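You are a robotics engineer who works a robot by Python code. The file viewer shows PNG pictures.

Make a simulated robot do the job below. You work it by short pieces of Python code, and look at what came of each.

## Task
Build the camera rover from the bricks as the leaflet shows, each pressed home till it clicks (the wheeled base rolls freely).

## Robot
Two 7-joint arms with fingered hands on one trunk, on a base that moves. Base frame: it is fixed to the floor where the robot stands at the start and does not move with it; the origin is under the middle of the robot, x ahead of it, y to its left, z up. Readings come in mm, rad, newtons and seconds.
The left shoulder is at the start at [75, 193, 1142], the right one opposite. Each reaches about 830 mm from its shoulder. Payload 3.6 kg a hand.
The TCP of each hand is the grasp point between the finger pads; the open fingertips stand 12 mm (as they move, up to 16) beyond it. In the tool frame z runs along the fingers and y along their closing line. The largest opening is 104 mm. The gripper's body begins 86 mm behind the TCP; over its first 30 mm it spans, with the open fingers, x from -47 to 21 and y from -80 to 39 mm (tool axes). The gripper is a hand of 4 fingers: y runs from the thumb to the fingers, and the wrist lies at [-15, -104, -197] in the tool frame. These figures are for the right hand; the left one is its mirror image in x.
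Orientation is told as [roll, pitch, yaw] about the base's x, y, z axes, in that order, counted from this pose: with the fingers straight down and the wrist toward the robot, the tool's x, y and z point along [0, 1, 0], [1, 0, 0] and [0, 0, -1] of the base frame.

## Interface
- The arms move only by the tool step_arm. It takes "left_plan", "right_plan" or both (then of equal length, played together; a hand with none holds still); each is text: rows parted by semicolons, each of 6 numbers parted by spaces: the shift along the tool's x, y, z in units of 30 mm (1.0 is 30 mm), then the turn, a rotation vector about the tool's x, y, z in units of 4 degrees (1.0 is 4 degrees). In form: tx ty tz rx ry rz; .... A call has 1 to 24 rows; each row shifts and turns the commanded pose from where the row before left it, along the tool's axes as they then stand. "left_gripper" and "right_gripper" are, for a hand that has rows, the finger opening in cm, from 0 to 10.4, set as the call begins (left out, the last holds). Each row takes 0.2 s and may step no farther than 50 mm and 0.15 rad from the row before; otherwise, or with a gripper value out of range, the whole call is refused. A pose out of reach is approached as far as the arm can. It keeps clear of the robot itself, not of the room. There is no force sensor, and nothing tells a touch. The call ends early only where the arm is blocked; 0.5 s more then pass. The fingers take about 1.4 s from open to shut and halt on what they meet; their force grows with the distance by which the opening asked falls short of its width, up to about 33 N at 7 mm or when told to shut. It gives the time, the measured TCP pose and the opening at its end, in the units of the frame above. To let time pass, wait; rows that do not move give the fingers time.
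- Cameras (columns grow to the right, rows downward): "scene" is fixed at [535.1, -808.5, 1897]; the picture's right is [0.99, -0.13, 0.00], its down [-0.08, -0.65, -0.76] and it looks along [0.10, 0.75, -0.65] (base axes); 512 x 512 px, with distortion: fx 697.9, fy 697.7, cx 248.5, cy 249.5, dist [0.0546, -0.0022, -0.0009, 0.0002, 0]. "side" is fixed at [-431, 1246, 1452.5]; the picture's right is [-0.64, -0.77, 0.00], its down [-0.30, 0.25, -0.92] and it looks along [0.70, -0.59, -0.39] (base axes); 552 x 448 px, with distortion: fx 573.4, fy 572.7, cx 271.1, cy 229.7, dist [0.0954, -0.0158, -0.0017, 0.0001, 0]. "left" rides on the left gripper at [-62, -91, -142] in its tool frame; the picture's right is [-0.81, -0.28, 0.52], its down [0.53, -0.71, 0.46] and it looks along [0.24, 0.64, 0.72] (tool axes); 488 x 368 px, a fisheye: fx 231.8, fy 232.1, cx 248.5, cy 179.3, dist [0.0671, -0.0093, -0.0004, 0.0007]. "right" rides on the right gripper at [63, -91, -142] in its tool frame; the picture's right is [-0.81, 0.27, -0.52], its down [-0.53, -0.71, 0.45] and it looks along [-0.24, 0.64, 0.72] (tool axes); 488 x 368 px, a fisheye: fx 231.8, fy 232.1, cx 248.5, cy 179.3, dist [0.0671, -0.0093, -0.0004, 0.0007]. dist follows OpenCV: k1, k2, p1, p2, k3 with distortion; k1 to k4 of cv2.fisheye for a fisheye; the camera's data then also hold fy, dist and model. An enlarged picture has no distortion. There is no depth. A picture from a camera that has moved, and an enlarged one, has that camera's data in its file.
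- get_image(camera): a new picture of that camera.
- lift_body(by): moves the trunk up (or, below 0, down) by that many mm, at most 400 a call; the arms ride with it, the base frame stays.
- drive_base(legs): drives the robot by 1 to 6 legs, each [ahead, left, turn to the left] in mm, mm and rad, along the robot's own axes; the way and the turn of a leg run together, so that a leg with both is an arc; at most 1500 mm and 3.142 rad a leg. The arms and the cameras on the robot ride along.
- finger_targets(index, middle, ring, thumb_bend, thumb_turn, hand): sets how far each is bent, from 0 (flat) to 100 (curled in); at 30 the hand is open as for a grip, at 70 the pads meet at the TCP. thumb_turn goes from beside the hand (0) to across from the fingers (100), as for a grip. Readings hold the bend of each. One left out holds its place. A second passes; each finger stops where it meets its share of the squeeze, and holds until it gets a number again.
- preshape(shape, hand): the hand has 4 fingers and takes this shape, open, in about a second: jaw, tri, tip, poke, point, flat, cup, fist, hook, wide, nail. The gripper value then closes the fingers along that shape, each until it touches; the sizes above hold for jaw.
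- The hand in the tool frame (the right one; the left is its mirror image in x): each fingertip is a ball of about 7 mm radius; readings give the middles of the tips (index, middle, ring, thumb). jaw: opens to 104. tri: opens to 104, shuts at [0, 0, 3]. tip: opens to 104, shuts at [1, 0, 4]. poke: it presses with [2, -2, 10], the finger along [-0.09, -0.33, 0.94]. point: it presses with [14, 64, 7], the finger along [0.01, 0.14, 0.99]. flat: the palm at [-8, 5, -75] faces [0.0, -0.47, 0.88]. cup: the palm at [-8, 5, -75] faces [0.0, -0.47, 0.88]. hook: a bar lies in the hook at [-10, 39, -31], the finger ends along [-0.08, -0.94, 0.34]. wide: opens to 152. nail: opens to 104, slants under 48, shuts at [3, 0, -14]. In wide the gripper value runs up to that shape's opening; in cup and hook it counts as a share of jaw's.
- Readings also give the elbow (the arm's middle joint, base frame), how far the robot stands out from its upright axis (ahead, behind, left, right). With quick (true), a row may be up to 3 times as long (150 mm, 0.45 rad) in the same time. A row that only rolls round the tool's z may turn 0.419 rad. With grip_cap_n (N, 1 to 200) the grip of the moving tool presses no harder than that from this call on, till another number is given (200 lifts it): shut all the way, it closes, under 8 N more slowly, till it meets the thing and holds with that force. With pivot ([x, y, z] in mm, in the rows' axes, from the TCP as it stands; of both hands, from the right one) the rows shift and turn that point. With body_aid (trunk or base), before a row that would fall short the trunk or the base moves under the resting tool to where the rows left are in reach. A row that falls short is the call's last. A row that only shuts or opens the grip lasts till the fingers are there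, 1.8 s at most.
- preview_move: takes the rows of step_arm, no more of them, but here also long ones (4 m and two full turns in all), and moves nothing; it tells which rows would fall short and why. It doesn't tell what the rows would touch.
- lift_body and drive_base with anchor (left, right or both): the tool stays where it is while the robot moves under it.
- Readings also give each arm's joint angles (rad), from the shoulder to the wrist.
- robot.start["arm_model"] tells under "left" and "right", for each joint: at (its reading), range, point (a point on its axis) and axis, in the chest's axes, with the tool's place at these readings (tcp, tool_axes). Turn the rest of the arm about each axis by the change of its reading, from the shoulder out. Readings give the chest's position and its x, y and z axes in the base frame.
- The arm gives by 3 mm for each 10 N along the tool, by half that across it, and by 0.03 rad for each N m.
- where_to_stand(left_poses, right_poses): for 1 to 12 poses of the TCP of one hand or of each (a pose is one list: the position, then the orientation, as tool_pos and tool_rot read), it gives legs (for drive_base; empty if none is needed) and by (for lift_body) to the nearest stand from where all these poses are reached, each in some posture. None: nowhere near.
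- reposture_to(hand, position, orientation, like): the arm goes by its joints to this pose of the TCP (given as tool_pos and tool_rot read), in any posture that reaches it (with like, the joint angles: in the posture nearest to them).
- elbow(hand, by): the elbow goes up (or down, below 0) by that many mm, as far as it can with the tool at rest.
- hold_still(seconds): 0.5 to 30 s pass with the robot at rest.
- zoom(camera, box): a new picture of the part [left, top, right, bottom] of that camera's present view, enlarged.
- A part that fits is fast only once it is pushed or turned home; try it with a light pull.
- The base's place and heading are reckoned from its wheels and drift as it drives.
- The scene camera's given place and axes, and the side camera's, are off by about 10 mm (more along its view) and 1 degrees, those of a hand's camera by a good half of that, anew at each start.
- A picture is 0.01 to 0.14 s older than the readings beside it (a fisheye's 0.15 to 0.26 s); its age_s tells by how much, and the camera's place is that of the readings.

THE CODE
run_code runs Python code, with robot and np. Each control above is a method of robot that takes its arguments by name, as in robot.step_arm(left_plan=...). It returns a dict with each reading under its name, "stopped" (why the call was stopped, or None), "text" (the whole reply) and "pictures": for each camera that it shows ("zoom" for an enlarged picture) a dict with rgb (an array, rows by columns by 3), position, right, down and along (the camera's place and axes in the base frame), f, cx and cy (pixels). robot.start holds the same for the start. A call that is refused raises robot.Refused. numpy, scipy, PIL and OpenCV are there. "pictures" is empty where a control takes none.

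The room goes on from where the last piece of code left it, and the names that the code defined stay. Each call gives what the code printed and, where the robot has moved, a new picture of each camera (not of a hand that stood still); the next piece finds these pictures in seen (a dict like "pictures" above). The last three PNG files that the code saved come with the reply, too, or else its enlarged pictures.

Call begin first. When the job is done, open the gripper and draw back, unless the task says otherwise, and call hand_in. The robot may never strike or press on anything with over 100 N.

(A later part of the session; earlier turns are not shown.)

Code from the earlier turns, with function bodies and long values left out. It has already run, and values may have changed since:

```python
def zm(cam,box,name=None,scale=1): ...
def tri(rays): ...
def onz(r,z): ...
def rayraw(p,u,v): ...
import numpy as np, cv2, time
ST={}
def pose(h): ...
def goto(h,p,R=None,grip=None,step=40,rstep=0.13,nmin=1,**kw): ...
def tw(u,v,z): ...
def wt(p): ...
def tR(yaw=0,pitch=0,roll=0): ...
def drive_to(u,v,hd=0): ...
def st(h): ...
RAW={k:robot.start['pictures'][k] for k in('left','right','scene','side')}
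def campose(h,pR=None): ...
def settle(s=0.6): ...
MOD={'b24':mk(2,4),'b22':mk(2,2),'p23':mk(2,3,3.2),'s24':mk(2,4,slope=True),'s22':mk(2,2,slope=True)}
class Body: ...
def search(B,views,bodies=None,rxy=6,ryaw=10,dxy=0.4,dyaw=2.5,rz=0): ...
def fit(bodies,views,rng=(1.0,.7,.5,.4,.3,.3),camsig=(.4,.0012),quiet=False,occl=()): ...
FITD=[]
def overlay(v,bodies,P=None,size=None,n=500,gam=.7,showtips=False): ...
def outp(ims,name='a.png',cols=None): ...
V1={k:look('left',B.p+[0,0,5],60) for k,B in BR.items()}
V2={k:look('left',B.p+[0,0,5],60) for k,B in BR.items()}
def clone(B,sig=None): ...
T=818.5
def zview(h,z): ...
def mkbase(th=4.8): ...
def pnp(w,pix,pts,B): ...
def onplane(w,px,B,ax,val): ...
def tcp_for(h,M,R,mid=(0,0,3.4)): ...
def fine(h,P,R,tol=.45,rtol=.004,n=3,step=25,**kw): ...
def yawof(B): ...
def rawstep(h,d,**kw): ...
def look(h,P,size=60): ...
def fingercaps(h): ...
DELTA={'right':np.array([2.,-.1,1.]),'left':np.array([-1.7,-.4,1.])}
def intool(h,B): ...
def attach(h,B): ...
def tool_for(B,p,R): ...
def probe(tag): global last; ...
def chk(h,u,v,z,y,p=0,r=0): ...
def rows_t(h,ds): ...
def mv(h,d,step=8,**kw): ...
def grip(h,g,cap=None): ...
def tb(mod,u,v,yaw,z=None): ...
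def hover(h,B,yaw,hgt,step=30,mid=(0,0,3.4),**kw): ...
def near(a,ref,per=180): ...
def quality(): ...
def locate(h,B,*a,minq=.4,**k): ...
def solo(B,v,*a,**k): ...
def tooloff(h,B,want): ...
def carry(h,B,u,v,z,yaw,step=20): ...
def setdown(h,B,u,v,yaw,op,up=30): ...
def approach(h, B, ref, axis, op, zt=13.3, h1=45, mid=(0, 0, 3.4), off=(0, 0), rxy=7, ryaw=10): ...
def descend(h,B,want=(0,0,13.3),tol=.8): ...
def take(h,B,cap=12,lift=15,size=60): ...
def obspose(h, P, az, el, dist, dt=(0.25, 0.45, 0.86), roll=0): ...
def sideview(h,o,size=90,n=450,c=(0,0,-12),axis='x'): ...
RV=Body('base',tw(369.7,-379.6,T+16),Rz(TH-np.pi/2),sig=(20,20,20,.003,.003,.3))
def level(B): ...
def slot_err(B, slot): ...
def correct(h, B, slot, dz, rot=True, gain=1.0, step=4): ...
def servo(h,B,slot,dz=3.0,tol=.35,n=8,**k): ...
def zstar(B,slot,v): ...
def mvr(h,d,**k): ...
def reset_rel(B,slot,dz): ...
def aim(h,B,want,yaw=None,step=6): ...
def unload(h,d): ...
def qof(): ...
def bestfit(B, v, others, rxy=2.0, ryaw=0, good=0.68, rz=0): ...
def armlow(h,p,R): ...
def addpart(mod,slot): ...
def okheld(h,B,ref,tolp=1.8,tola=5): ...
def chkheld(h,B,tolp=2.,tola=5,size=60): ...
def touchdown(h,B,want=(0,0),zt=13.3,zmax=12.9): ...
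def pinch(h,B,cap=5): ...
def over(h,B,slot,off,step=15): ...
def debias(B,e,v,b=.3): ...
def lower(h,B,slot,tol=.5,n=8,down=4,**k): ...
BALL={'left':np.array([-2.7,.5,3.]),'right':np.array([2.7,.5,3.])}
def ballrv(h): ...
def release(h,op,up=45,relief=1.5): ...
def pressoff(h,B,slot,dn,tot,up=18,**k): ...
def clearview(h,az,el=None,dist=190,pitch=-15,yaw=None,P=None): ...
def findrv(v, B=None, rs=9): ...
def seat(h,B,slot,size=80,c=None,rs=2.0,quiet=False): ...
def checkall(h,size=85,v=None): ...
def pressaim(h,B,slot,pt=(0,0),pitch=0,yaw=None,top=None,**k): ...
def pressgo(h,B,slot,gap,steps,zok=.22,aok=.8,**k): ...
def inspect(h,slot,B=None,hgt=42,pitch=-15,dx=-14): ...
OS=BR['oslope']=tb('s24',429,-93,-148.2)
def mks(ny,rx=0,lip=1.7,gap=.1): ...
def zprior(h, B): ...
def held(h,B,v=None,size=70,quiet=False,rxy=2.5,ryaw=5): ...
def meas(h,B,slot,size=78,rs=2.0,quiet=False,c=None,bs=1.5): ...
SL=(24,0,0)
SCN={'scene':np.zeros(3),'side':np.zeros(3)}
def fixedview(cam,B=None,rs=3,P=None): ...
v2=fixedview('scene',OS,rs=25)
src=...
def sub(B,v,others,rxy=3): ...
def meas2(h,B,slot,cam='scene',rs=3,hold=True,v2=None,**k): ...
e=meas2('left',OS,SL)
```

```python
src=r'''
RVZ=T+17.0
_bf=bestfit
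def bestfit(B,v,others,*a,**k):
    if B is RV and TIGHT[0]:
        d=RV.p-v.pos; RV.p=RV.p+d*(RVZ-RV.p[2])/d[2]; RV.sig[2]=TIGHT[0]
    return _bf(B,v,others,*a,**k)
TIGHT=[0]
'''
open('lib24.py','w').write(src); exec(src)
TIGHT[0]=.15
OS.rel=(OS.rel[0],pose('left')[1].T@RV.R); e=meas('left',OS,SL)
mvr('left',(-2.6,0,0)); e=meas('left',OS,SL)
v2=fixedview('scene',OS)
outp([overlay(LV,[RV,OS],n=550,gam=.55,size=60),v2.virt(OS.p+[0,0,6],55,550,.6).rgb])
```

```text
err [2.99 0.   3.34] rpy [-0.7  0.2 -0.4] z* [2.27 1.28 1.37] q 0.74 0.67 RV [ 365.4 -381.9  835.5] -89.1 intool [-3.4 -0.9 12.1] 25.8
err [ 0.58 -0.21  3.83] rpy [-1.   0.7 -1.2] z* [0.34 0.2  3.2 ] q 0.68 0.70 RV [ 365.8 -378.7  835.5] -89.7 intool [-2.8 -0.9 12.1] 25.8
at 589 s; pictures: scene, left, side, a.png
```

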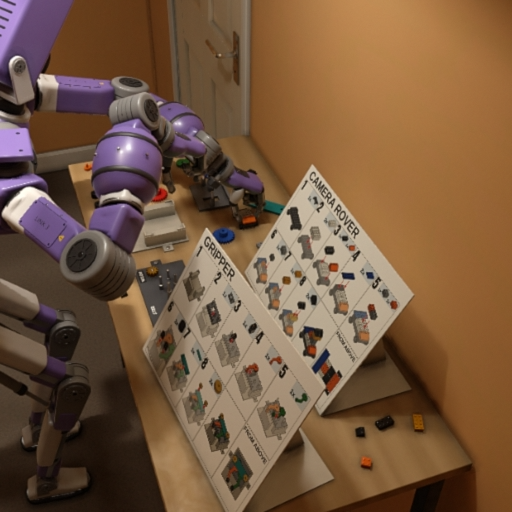

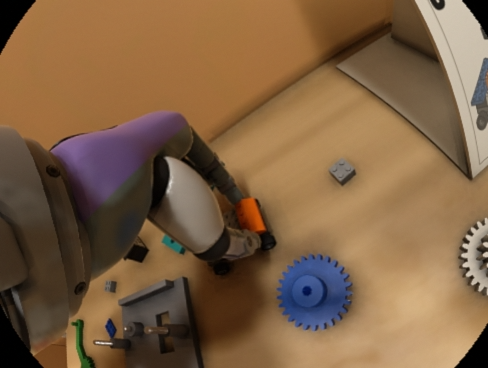

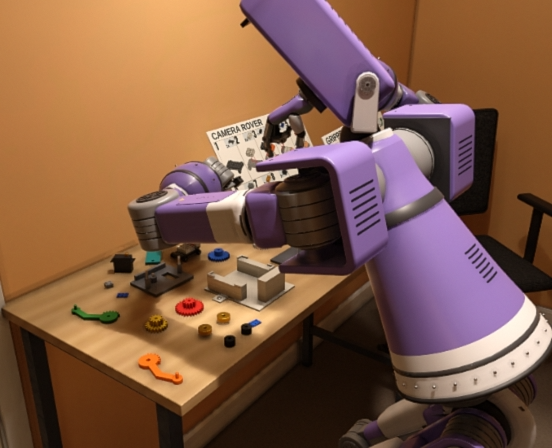

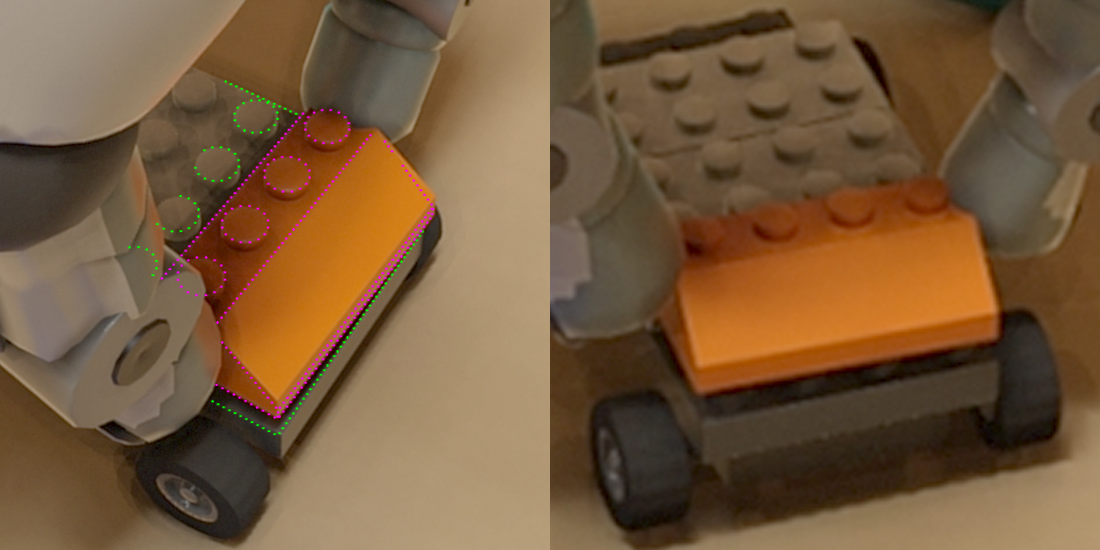

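```python
for vv in (V1['oslope'],V2['oslope']):
    for rx,lip in[(0,1.7),(0,2.8),(0,3.2),(0,3.6),(-.15,3.2)]:
        MOD['s24']=mks(4,rx,lip); B=solo(tb('s24',429.5,-89,-148.2),vv,T,rxy=4); c=clone(B,(5,5,3,.002,.002,.1)); fit([c],[vv],rng=(.6,.4,.3,.3),quiet=True); e=FITD[0][1]; K=FITD[0][0][8]
        print(rx,lip,(abs(e)<.6).sum(),FITD[0][0][7],np.round([np.mean(np.minimum(abs(e[K==k]),1.5)) for k in(0,1,2)],2),c.p[2].round(1))
MOD['s24']=mks(4,-.1,3.2); MOD['s22']=mks(2,-.1,3.2)
e=meas2('left',OS,SL)
outp([overlay(LV,[RV,OS],n=500,gam=.55,size=60),overlay(LV2,[RV,OS],n=500,gam=.55,size=60,P=OS.p+[0,0,8])])
```

```text
0 1.7 203 306 [0.46 0.56 0.37] 818.1
0 2.8 195 308 [0.59 0.58 0.48] 817.8
0 3.2 237 308 [0.35 0.57 0.45] 817.8
0 3.6 191 308 [0.51 0.55 0.32] 818.1
-0.15 3.2 250 308 [0.32 0.54 0.37] 817.6
0 1.7 165 334 [0.57 0.57 0.41] 818.1
0 2.8 186 336 [0.53 0.62 0.49] 817.9
0 3.2 226 336 [0.45 0.55 0.44] 818.3
0 3.6 187 336 [0.6  0.49 0.5 ] 818.4
-0.15 3.2 254 336 [0.34 0.53 0.43] 818.2
ERR [0.48 0.   3.51] rpy [-0.3  0.5 -1.8] q [0.67 0.87 0.51 0.26] miss 0.63 RV [ 365.7 -378.8  835.6] -89.5 intool [-2.7 -0.6 12.3] 25.8
at 589 s; pictures: a.png
```

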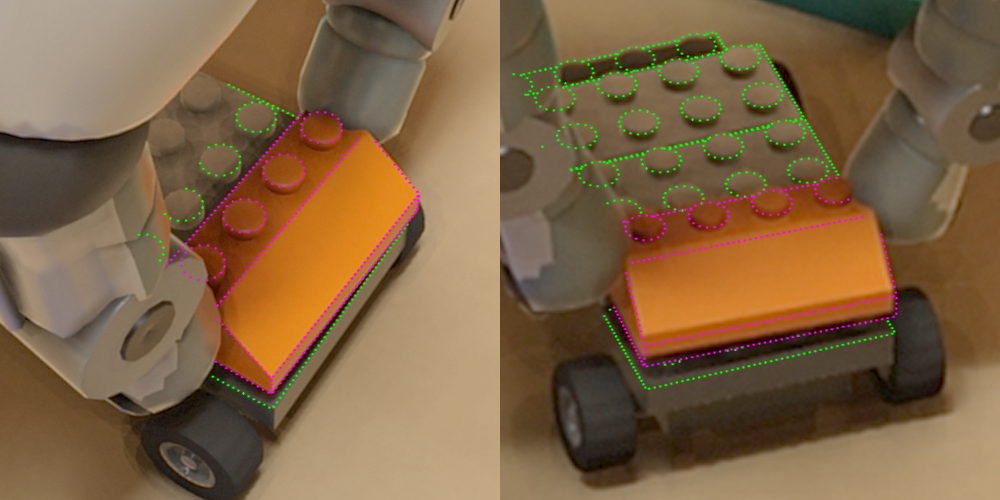

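```python
MOD['s24']=mks(4,-.15,3.2); MOD['s22']=mks(2,-.15,3.2)
_db=debias
def debias(B,e,v,b=.0): return _db(B,e,v,b)
e=meas('left',OS,SL)
print(lower('left',OS,SL)); print(zstar(OS,SL,LV))
v2=fixedview('scene',OS)
outp([overlay(LV,[RV,OS],n=500,gam=.55,size=60),v2.virt(OS.p+[0,0,6],55,500,.6).rgb])
```

```text
err [ 0.58 -0.14  3.84] rpy [-0.4  0.6 -1.5] z* [0.37 0.22 3.29] q 0.65 0.86 RV [ 365.8 -378.7  835.5] -89.7 intool [-2.8 -0.8 12.1] 25.8
err [ 0.58 -0.67  3.47] rpy [ 0.4 -0.2 -0.2] z* [0.14 0.08 2.32] q 0.76 0.90 RV [ 368.2 -378.5  835.5] -89.5 intool [-2.9 -0.8 12.1] 25.4
err [0.31 0.91 3.03] rpy [ 0.8 -0.3 -0. ] z* [0.63 0.36 3.87] q 0.76 0.91 RV [ 366.5 -379.3  835.5] -89.2 intool [-3.1 -1.  12.1] 25.3
err [ 0.61 -0.22  3.78] rpy [ 0.9 -0.2 -0.1] z* [0.37 0.21 3.13] q 0.77 0.92 RV [ 366.9 -378.3  835.5] -89.3 intool [-3.1 -1.  12.1] 25.3
err [0.72 0.4  2.23] rpy [ 0.4 -0.1  0.3] z* [0.71 0.41 2.22] q 0.70 0.93 RV [ 366.6 -378.9  835.5] -89.2 intool [-3.1 -0.7 12.1] 25.9
err [0.31 1.02 2.74] rpy [ 0.1 -0.6  0.2] z* [0.67 0.38 3.71] q 0.79 0.90 RV [ 366.3 -378.   835.5] -89.0 intool [-3.2 -0.7 12.1] 25.9
err [ 0.47 -0.56  3.75] rpy [ 0.3 -0.9  0.5] z* [0.11 0.06 2.8 ] q 0.76 0.91 RV [ 367.1 -376.8  835.5] -89.4 intool [-3.2 -0.8 12.1] 25.9
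err [ 0.68 -0.32  2.08] rpy [ 0.4 -0.5 -0.2] z* [0.38 0.21 1.28] q 0.77 0.93 RV [ 366.1 -377.1  835.5] -88.7 intool [-3.2 -0.7 12.1] 25.9
err [0.68 0.48 3.97] rpy [ 0.  -0.6  0.2] z* [0.72 0.41 4.07] q 0.75 0.90 RV [ 366.9 -376.5  835.5] -89.0 intool [-3.2 -0.7 12.1] 25.9
not aligned
False
[0.72 0.41 4.07]
at 597 s; pictures: scene, left, side, a.png
```

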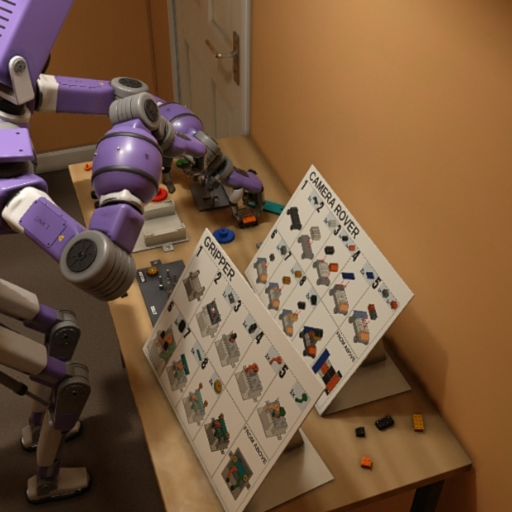

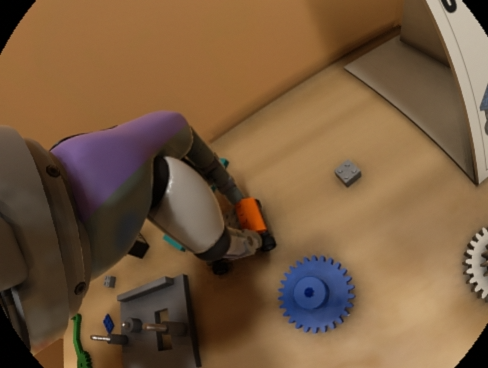

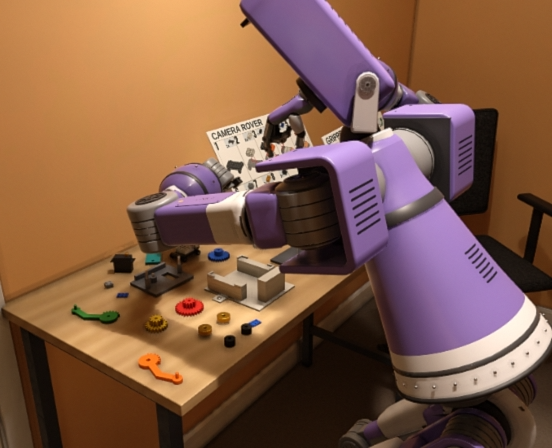

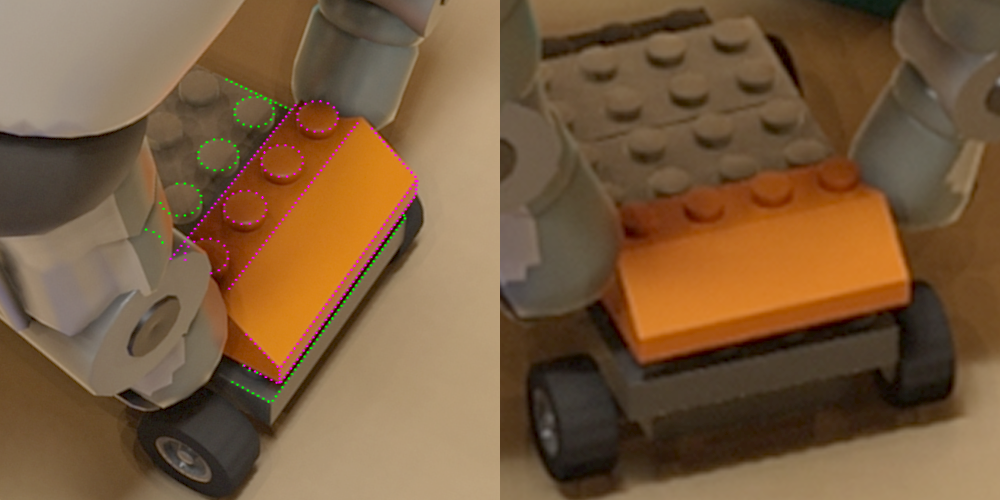

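```python
src=r'''
def sub(B,v,others,rxy=3):
    X=Body(B.parts,B.p,B.R,(20,20,.001,.001,.001,.001)); hide=list(others)
    search(X,[v],[X]+hide,rxy=rxy,ryaw=0,dxy=.4); fit([X],[v],rng=(.9,.6,.5),quiet=True,occl=hide); return X.p,quality()
def scenelat(B,slot,cam='scene'):
    # combines the hand camera's line of sight with the second view's sideways reading
    v2=fixedview(cam,B); pb,qb=sub(B,v2,[RV]); pr,qr=sub(RV,v2,[B]); globals()['LV2']=v2
    e=slot_err(B,slot); e2=e[:3]+RV.R.T@((pb-B.p)-(pr-RV.p))
    d1=RV.R.T@(B.p-LV.pos); d1/=np.linalg.norm(d1); d2=RV.R.T@(B.p-v2.pos); d2/=np.linalg.norm(d2); r=np.cross(d2,[0,0,1.]); r/=np.linalg.norm(r)
    t=((e2-e[:3])@r)/(d1@r); out=e[:3]+t*d1; x,res=tri([(e[:3],d1),(e2,d2)])
    print('   scene: lat',round(e2@r,2),'->',out,'tri',x,'miss %.2f q %.2f %.2f'%(2*res[0],qb,qr)); return out
'''
open('lib25.py','w').write(src); exec(src)
o=scenelat(OS,SL)
for i in range(3):
    if abs(o[1])<.4: break
    mvr('left',(0,-.8*o[1],0)); e=meas('left',OS,SL); o=scenelat(OS,SL)
```

```text
scene: lat 0.75 -> [0.63 0.57 3.82] tri [0.57 0.64 3.59] miss 0.14 q 0.77 0.54
err [ 0.45 -0.12  3.55] rpy [ 0.2 -0.8  0.7] z* [0.28 0.16 3.11] q 0.62 0.93 RV [ 366.6 -376.7  835.5] -89.6 intool [-3.2 -0.8 12.1] 25.9
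   scene: lat -0.05 -> [ 0.52 -0.24  3.74] tri [ 0.74 -0.5   4.61] miss 0.50 q 0.81 0.52
at 598 s; pictures: scene, side, 1278_zoom.png, 1281_zoom.png, 1282_zoom.png
```

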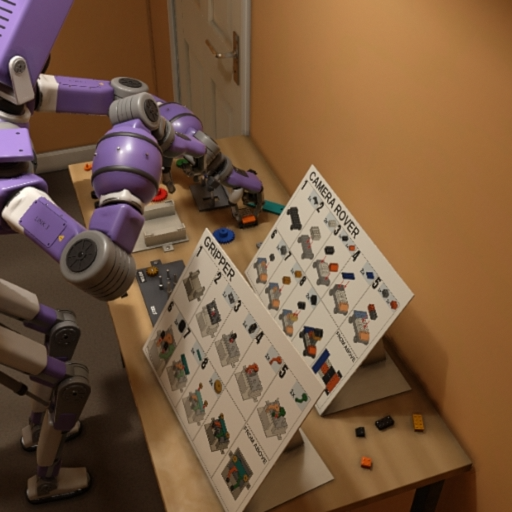

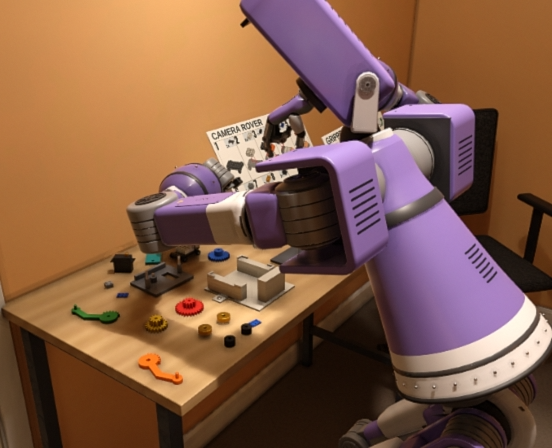

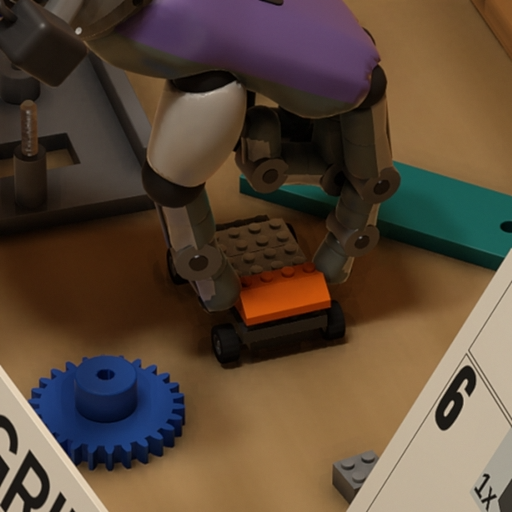

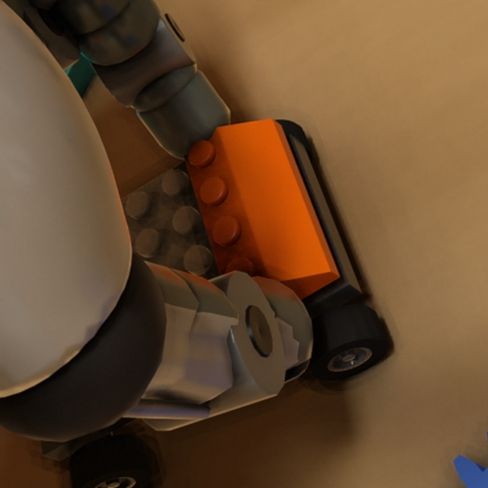

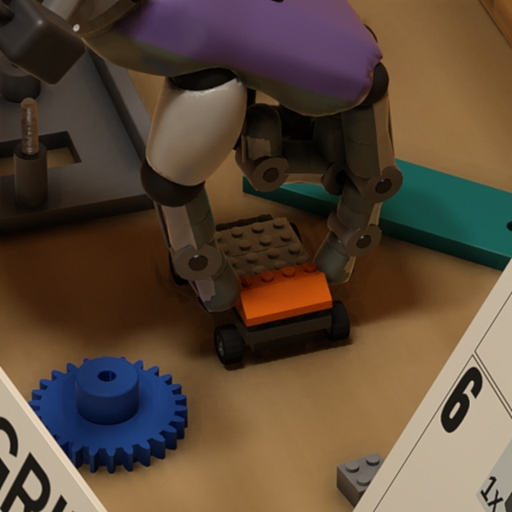

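```python
for i in range(5):
    mvr('left',(-.3 if i<2 else 0,0,-1.1)); e=meas('left',OS,SL)
    if abs(e[:2]).max()>1.5 or abs(e[3:]).max()>4: break
o=scenelat(OS,SL)
outp([overlay(LV,[RV,OS],n=450,gam=.55,size=60),LV2.virt(OS.p+[0,0,6],55,450,.6).rgb])
```

```text
err [0.21 0.26 1.9 ] rpy [ 0.3 -0.2  0.7] z* [0.27 0.16 2.06] q 0.76 0.90 RV [ 367.  -376.5  835.5] -89.5 intool [-3.1 -0.6 12.1] 25.9
err [-0.48  0.99  0.14] rpy [0.2 0.  0.3] z* [0.07 0.04 1.59] q 0.72 0.92 RV [ 365.5 -375.9  835.5] -89.1 intool [-3.  -0.6 12.1] 26.2
err [-0.05  0.22 -0.21] rpy [ 0.6 -1.3 -0.3] z* [0.06 0.03 0.08] q 0.62 0.91 RV [ 366.6 -376.2  835.5] -88.8 intool [-2.9  0.1 12.1] 26.5
err [-0.08  0.23 -0.3 ] rpy [ 0.7 -1.4 -0.3] z* [0.04 0.02 0.02] q 0.66 0.92 RV [ 366.7 -376.2  835.5] -88.8 intool [-2.9  0.  12.1] 26.6
err [-0.24  0.41  0.71] rpy [ 0.9 -1.4 -0.4] z* [-0.01 -0.    1.33] q 0.80 0.92 RV [ 368.6 -375.8  835.5] -88.8 intool [-2.7  0.  12.1] 26.5
   scene: lat -0.22 -> [ 0.16 -0.3   1.8 ] tri [ 0.03 -0.14  1.29] miss 0.30 q 0.78 0.56
at 604 s; pictures: scene, left, side, a.png
```

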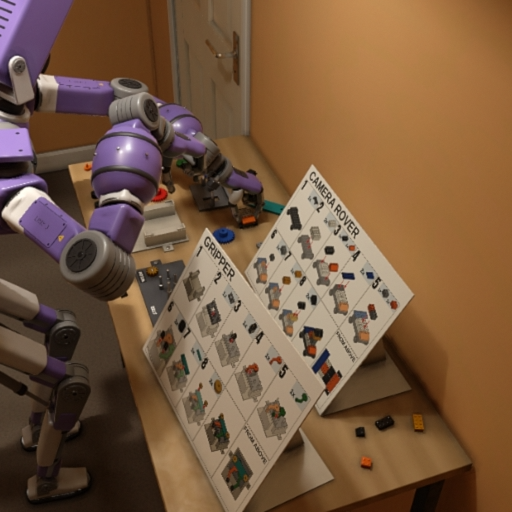

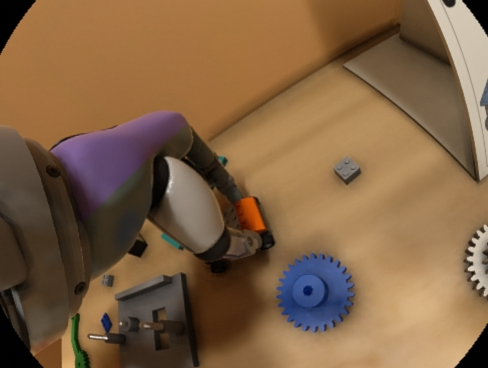

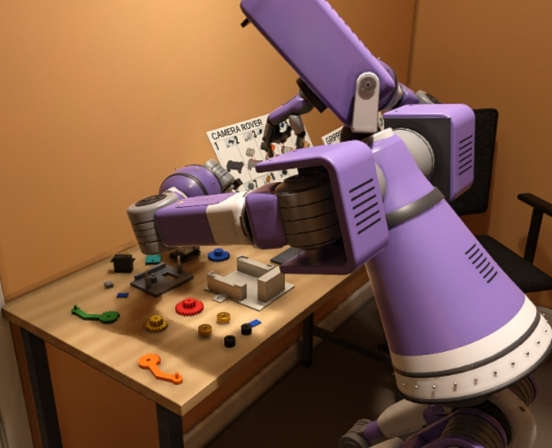

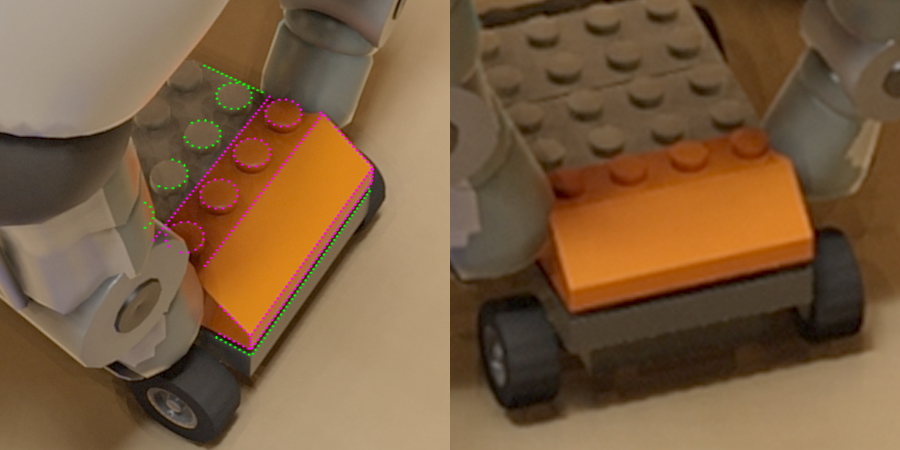

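```python
src=r'''
def bestfit(B,v,others,*a,**k):
    if B is RV and 'good' not in k: k['good']=.78
    if B is RV and TIGHT[0]:
        d=RV.p-v.pos; RV.p=RV.p+d*(RVZ-RV.p[2])/d[2]; RV.sig[2]=TIGHT[0]
    return _bf(B,v,others,*a,**k)
def inspect(h,slot,hgt=42,pitch=-15,dx=-14,yaw=None):
    R=tR(yawof(RV)+90 if yaw is None else yaw,pitch); top=max([o[2]+MOD[m].get('H',0) for m,o in RV.parts]+[slot[2]+9.6])
    goto(h,RV.p+RV.R@np.array([slot[0]+dx,8,top+hgt]),R,step=10); settle()
def place_ball(h,slot,pt,top,hh,yaw=None,step=8):
    BALL[h]=np.array([-1.0 if h=='left' else 1.0,0,3.]) if ST[h+'_shape']!='poke' else np.array([-2.7 if h=='left' else 2.7,.5,3.])
    R=tR(yawof(RV)+90 if yaw is None else yaw); tgt=RV.p+RV.R@np.array([slot[0]+pt[0],slot[1]+pt[1],top+hh]); goto(h,tgt-R@(BALL[h]+DELTA[h]),R,step=step); settle(.5)
def track(h,B,slot,size=85,rs=2.5):
    # rover plus the resting brick as one rigid body
    o=RV.R.T@(B.p-RV.p); rR=RV.R.T@B.R; X=Body(RV.parts+[(B.parts[0][0],o)],RV.p,RV.R,(20,20,1.,.006,.006,.3)); level(X)
    v=look(h,RV.p+RV.R@np.array([slot[0]*.6,0,slot[2]+5]),size); globals()['LV']=v; q=_bf(X,v,[],rxy=rs,good=.7)
    RV.p,RV.R=X.p,X.R; B.p=RV.p+RV.R@o; B.R=RV.R@rR; return q
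def aim2(h,B,slot,pt=(0,0),yaw=None):
    top=slot[2]+MOD[B.parts[0][0]]['H']+zstar(B,slot,LV)[2]
    place_ball(h,slot,pt,top,19,yaw); q=track(h,B,slot); assert q>.5,q
    tg=np.array([slot[0]+pt[0],slot[1]+pt[1],top+12.3]); mvr(h,tg-ballrv(h)); q=track(h,B,slot); assert q>.45,q
    for i in range(2):
        d=(tg-ballrv(h))[:2]
        if abs(d).max()<.6: break
        mvr(h,(d[0],d[1],0)); q=track(h,B,slot)
    b=ballrv(h)-[slot[0],slot[1],top]; print('ball',b,'q %.2f'%q); return b[2]-9.3
def push(h,B,slot,gap,steps):
    mv(h,(0,0,-gap),step=2); b0=ballrv(h); tot=0
    for d in steps:
        mv(h,(0,0,-d),step=2); tot+=d; q=track(h,B,slot); b=ballrv(h); t=ST[h+'_fingertips']
        print(tot,'ball',(b-slot).round(1),'q %.2f'%q,'RV',wt(RV.p).round(1),t[0],t[3])
        if q<.35 or abs(b-b0)[:2].max()>3.5 or ST['last']['stopped']: print('drift'); break
    return tot
def lift_off(h,tot,up=15):
    mv(h,(0,0,tot),step=1.2); mv(h,(0,0,4),step=1.5); mv(h,(0,0,up))
def verify(h,B,slot,**k):
    inspect(h,slot,**k); reset_rel(B,slot,.4); return seat(h,B,slot,rs=9)
'''
open('lib26.py','w').write(src); exec(src)
TIGHT[0]=0; OS.zin=None
release('left',44,up=30); grip('left',0,5)
z,e,qs=seat('left',OS,SL,rs=4); assert abs(z[2]-1.4)<.35 and abs(z[:2]).max()<.25
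gap=aim2('left',OS,SL,(0,0))
v2=fixedview('scene',OS)
outp([overlay(LV,[RV,OS],n=450,gam=.55,size=60),v2.virt(OS.p+[0,0,12],60,450,.6).rgb])
```

```text
opening 43.5 tips [0.4, 28.9, 4.7] [0.7, -30.1, 3.1]
 opening 0.0 tips [-1.4, 2.5, 3.3] [0.6, -8.1, 3.5]
z* [0.28 0.16 1.14] rpy [ 1.1 -1.6 -0.6] q 0.78 0.88 RV [ 368.  -376.6  834.3] -88.6 intool [-1.8 -0.3 40.8]
Traceback (most recent call last):
  File "code95", line 43, in <module>
    z,e,qs=seat('left',OS,SL,rs=4); assert abs(z[2]-1.4)<.35 and abs(z[:2]).max()<.25
                                           ^^^^^^^^^^^^^^^^^^^^^^^^^^^^^^^^^^^^^^^^^^
AssertionError
at 613 s; pictures: scene, left, side, 1311_zoom.png
```

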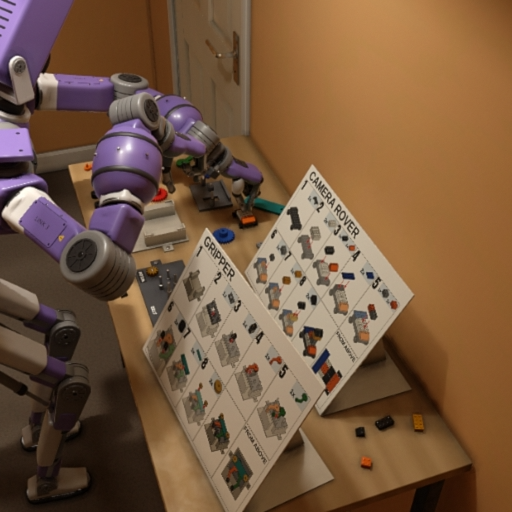

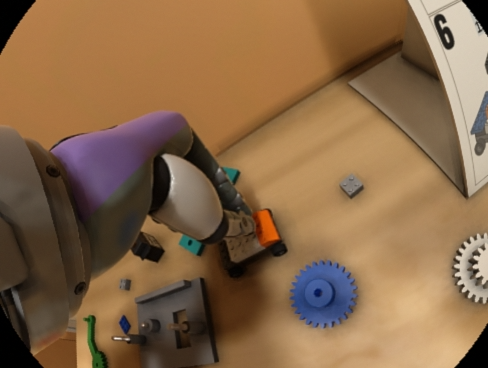

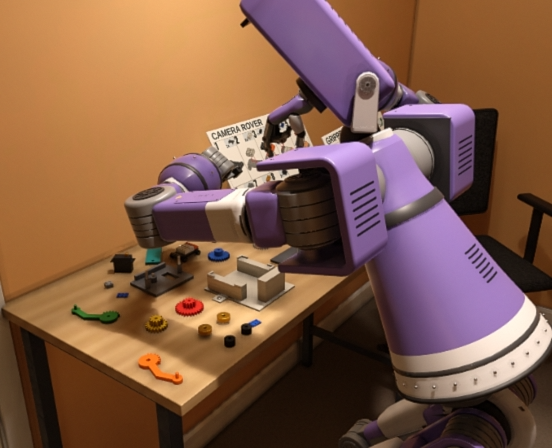

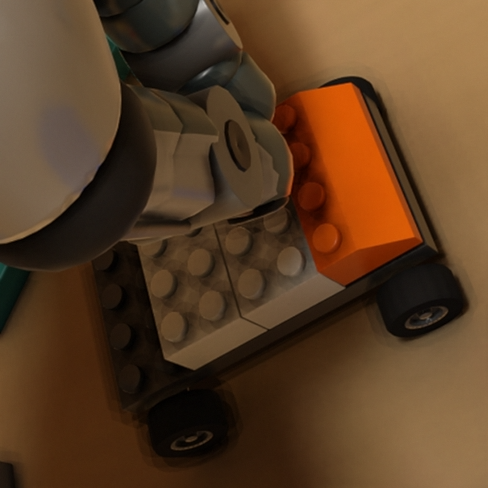

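```python
inspect('left',SL,dx=-22); z,e,qs=seat('left',OS,SL,rs=3,c=RV.p+RV.R@np.array([10,0,5.]))
outp([LV.virt(OS.p+[0,0,3],55,600,.6).rgb])
```

```text
z* [0.12 0.04 1.22] rpy [ 0.2 -1.5 -0.2] q 0.78 0.80 RV [ 367.3 -376.7  836.4] -88.8 intool [-21.5 -20.   45. ]
at 615 s; pictures: scene, left, side, a.png
```

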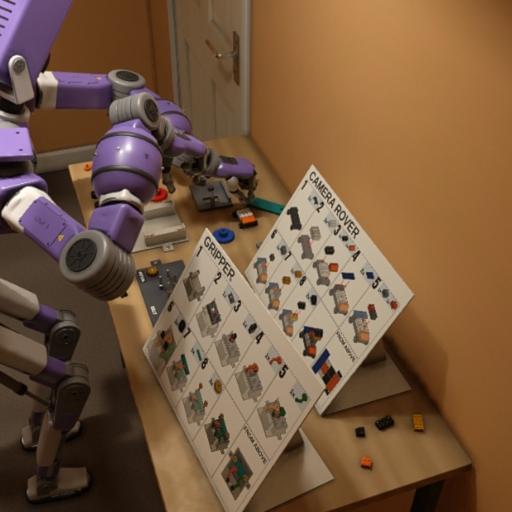

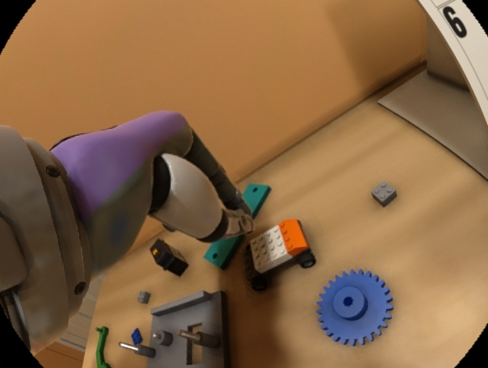

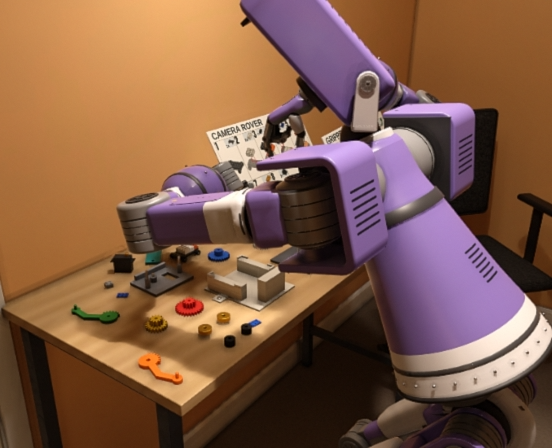

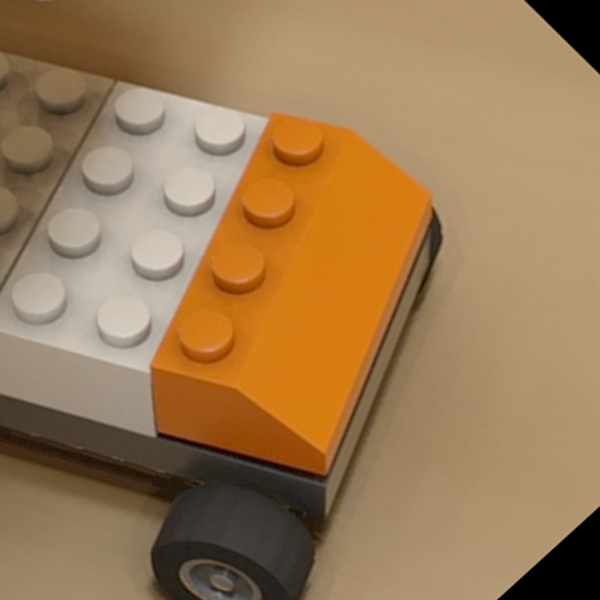

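```python
gap=aim2('left',OS,SL,(0,0))
v2=fixedview('scene',OS); ims=[LV.virt(OS.p+[0,0,10],55,400,.6).rgb]
tot=push('left',OS,SL,gap,[4,4,3,3,3,2])
v2=fixedview('scene',OS); ims+=[LV.virt(OS.p+[0,0,10],55,400,.6).rgb,v2.virt(OS.p+[0,0,10],60,400,.6).rgb]
outp(ims)
```

```text
ball [-0.5  -0.23 12.45] q 0.80
4 ball [-0.7  0.7 19.8] q 0.80 RV [ 365.7 -377.5  835.2] [-1.7, 3.7, 4.3] [0.9, -6.1, 3.0]
8 ball [-0.9  0.8 19.3] q 0.79 RV [ 365.6 -377.6  835.5] [-1.7, 3.7, 4.3] [0.9, -6.1, 3.0]
11 ball [-1.   0.9 19.1] q 0.76 RV [ 367.  -379.1  835.4] [-2.2, 3.1, 4.3] [0.9, -6.1, 3.0]
14 ball [-1.   0.9 18.9] q 0.76 RV [ 367.1 -379.3  835.1] [-2.2, 3.1, 4.3] [0.2, -7.4, 2.8]
17 ball [-1.1  0.9 18.8] q 0.74 RV [ 367.2 -378.1  834.9] [-2.2, 3.1, 4.3] [0.2, -7.4, 2.8]
19 ball [-0.7  0.5 19.5] q 0.69 RV [ 366.6 -379.4  834.9] [-2.2, 3.1, 4.3] [0.2, -7.4, 2.8]
at 626 s; pictures: scene, left, side, a.png
```

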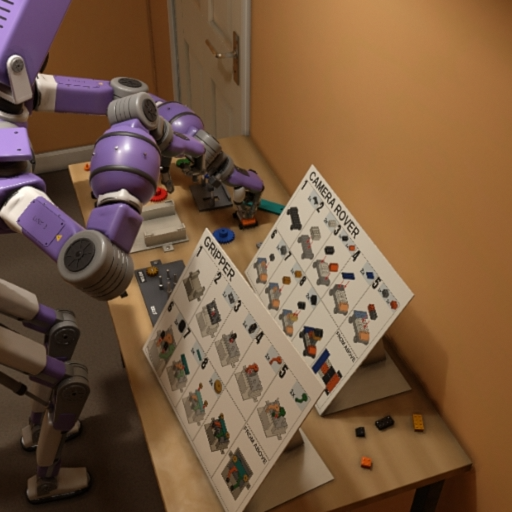

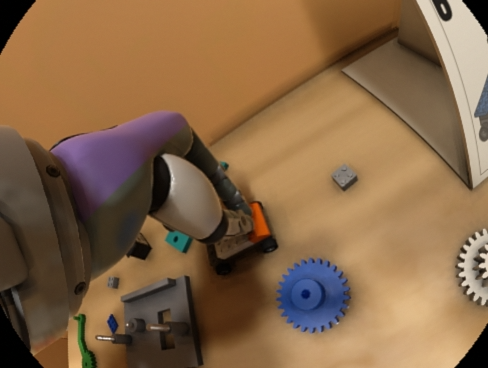

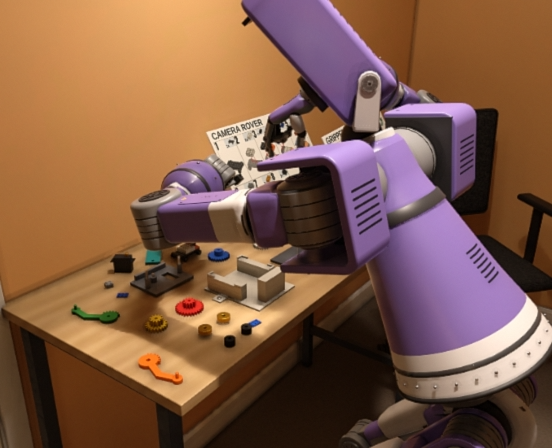

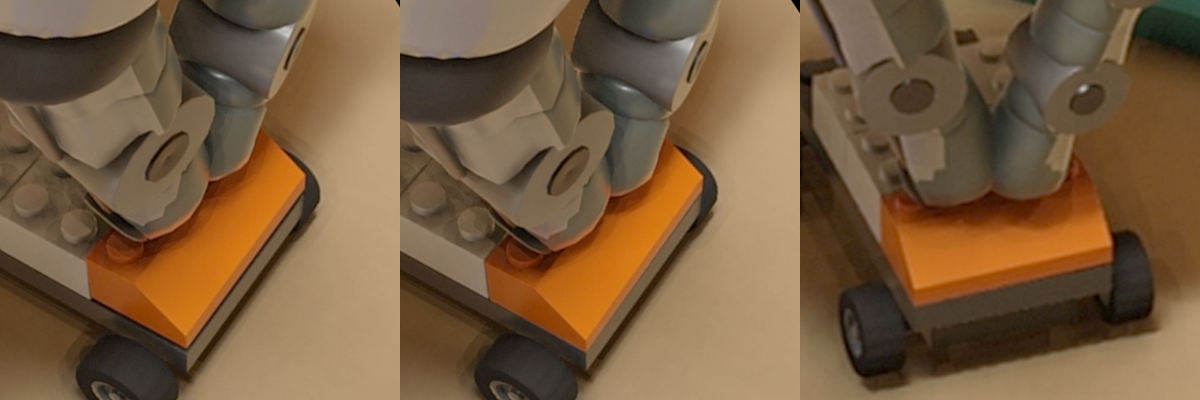

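```python
lift_off('left',tot); z,e,qs=verify('left',OS,SL,dx=-22)
addpart('s24',SL); Bs=checkall('left')
outp([LV.virt(RV.p+RV.R@np.array([8,0,4.]),70,600,.6).rgb])
```

```text
z* [-0.07 -0.03 -0.09] rpy [-0.5 -0.   0.3] q 0.86 0.76 RV [ 364.7 -375.8  835.6] -89.6 intool [-17.2 -23.2  45.3]
  base [0. 0. 0.] z* [-0.02 -0.01  0.1 ] rpy [-0.1 -0.4 -0.1] (np.int64(216), 259)
  b24 [-8.  0.  0.] z* [-0.02 -0.01  0.06] rpy [-0.  -0.3 -0.2] (np.int64(290), 336)
  b24 [8. 0. 0.] z* [ 0.17  0.09 -0.04] rpy [ 0.4 -0.7 -0.2] (np.int64(316), 336)
  s24 [24.  0.  0.] z* [-0.03 -0.01 -0.03] rpy [-0.2 -0.1  0.2] (np.int64(260), 336)
at 634 s; pictures: scene, left, side, a.png
```

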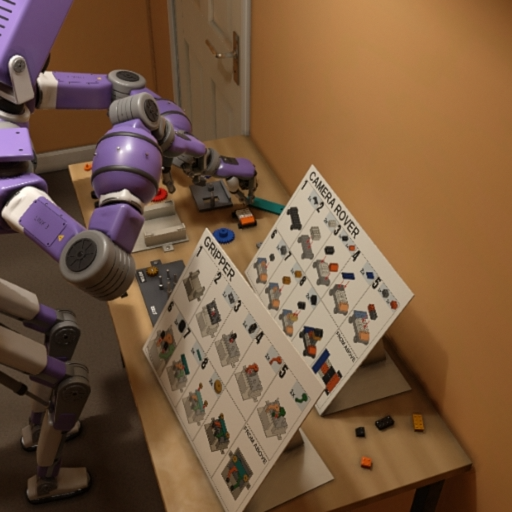

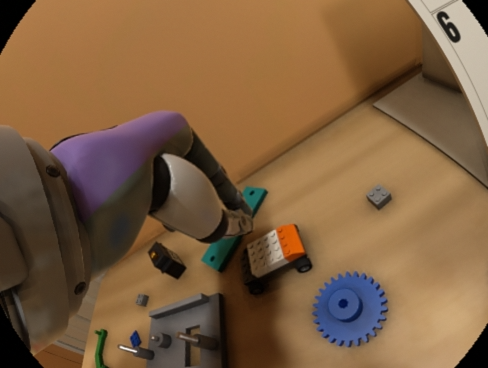

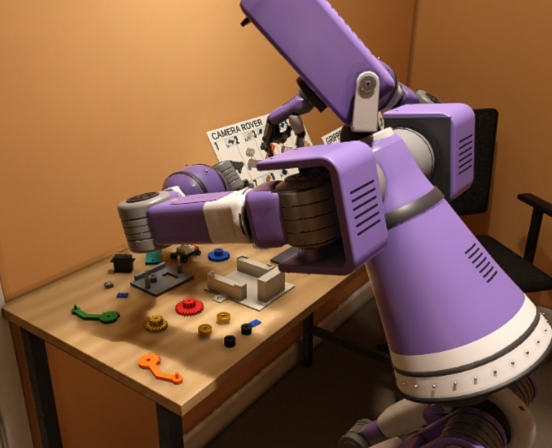

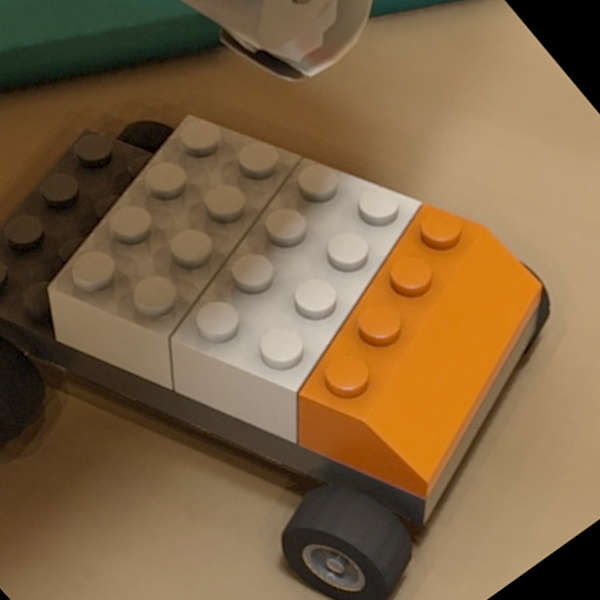

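```python
mv('left',(-20,20,60),step=20); goto('left',tw(190,-100,1080),tR(-20)); st('right')
drive_to(-470,-330,0); drive_to(-470,-1000,0); settle(); st('right')
a=zm('right',[0,0,488,368])
outp([cv2.resize(robot.get_image(camera='side')['pictures']['side']['rgb'],(828,672))])
```

```text
right tab [ 183.01 -533.98 1079.7 ] ypr [20.23 -0.06  0.29] open 45.2 elb [ -35.31 -815.66 1147.1 ] q [1.951, 1.253, -0.864, 2.367, 1.513, -1.524, 0.74]
base [-140.8, 445.1, 0.207] chest [-82.4, 458.0, 1155.5] travel [-379.0, 157.0] out [462.0, 265.0, 563.0, 553.0]
base [-2.6, -206.8, 0.184] chest [52.0, -200.0, 1155.1] travel [-379.0, 157.0] out [463.0, 265.0, 564.0, 553.0]
right tab [  -70.45 -1210.81  1079.9 ] ypr [19.14 -0.11  0.23] open 45.2 elb [ -293.76 -1485.7   1146.9 ] q [1.951, 1.251, -0.864, 2.367, 1.513, -1.525, 0.74]
at 647 s; pictures: scene, right, left, side, a.png
```

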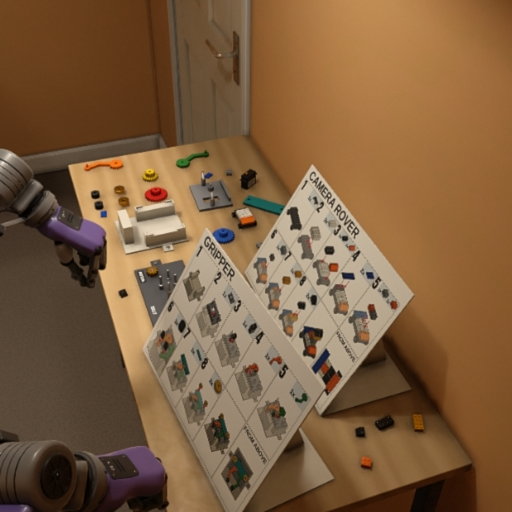

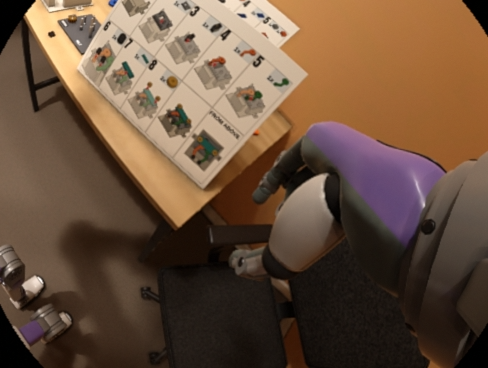

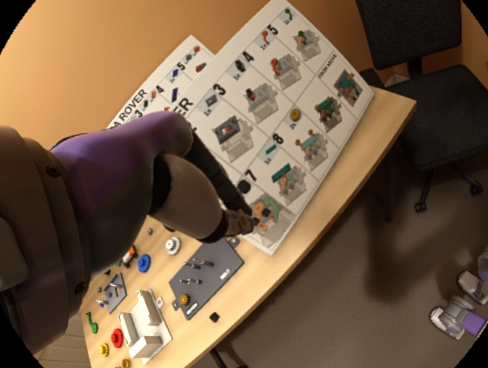

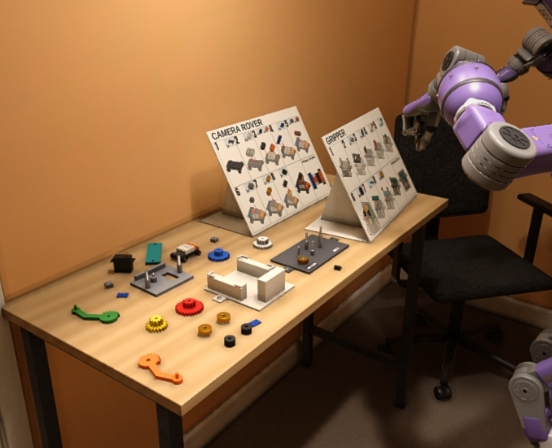

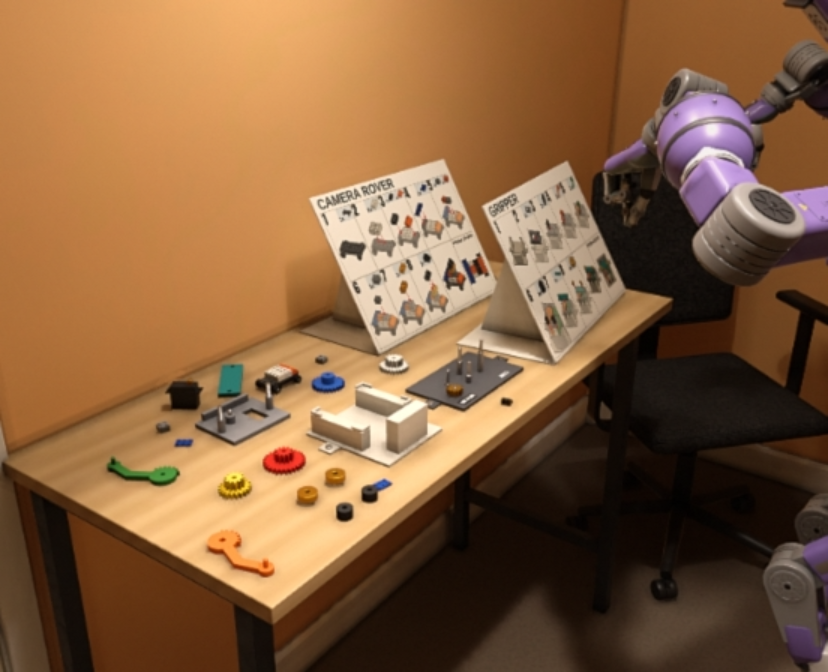

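```python
def rr(h,u,v,pR=None):
    p=dict(RAW[h]); pos,C=campose(h,pR); p.update(position=pos,right=C[:,0],down=C[:,1],along=C[:,2]); return rayraw(p,u,v)
def T2(name,*rays):
    x,res=tri(rays); print(name,wt(x).round(),np.round(res,1)); return x
T2('table corner',rr('right',176,229),rr('left',417,101),rr('side',448,198))
T2('grip BR',rr('right',203,189),rr('left',375,96))
T2('grip BL',rr('right',77,68),rr('left',272,254))
T2('grip TR',rr('right',307,74),rr('side',379,107))
T2('rover TR',rr('right',299,29),rr('left',192,35))
T2('seat corner L',rr('right',160,267),rr('side',413,287))
T2('caster1',rr('right',147,293),rr('left',421,208),rr('side',443,393))
T2('caster2',rr('right',154,358),rr('left',475,190))
T2('knee L',rr('left',472,280),rr('right',15,262))
for k,(h,u,v,z) in {'far corner':('right',292,126,T),'orange':('right',257,132,T+8),'seatL':('right',160,267,470),'seat edge':('right',168,365,470),'seat edge l':('left',418,171,470),'seat edge l2':('left',487,150,470),'arm front':('right',210,236,680),'toeR':('right',72,320,30),'toeL':('right',45,283,30)}.items(): print(k,wt(onz(rr(h,u,v),z)).round())
print('robot',wt([*ST['robot x, y, heading'][:2],0]))
for k,(u,v) in {'knee':(508,385),'back top':(400,116),'back top R':(497,110)}.items():
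    p,d=rr('side',u,v); print(k,[wt(p+d*t).round().tolist() for t in(1600,1800,2000,2200,2400)])
z=zm('left',[330,0,488,230]); z2=zm('right',[0,200,330,368]); outp([cv2.resize(z['rgb'],(335,488)),cv2.resize(z2['rgb'],(958,488))])
```

```text
table corner [   -6. -1159.   827.] [13.4  9.8 23.1]
grip BR [   81. -1138.   821.] [2.9 2.9]
grip BL [  27. -727.  830.] [0.6 0.6]
grip TR [  252. -1115.  1085.] [8.4 8.4]
rover TR [ 444. -989. 1084.] [0.7 0.7]
seat corner L [   50. -1191.   468.] [57.3 57.3]
caster1 [  -40. -1260.    36.] [ 9.8 14.9 20.1]
caster2 [ -249. -1509.     7.] [1.6 1.6]
knee L [-314. -963.  606.] [0.7 0.7]
far corner [  518. -1159.   818.]
orange [  340. -1109.   826.]
seatL [   -7. -1206.   470.]
seat edge [ -213. -1429.   470.]
seat edge l [  -22. -1196.   470.]
seat edge l2 [ -200. -1401.   470.]
arm front [   94. -1230.   680.]
toeR [ -388. -1125.    30.]
toeL [-377. -926.   30.]
robot [-472.48 -995.38    0.  ]
knee [[-329.0, -768.0, 532.0], [-297.0, -928.0, 417.0], [-264.0, -1088.0, 302.0], [-232.0, -1249.0, 187.0], [-199.0, -1409.0, 72.0]]
back top [[80.0, -901.0, 1124.0], [164.0, -1078.0, 1083.0], [247.0, -1255.0, 1042.0], [331.0, -1432.0, 1001.0], [415.0, -1609.0, 960.0]]
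back top R [[-136.0, -990.0, 1150.0], [-80.0, -1178.0, 1112.0], [-23.0, -1366.0, 1074.0], [33.0, -1554.0, 1036.0], [90.0, -1742.0, 998.0]]
at 647 s; pictures: a.png
```

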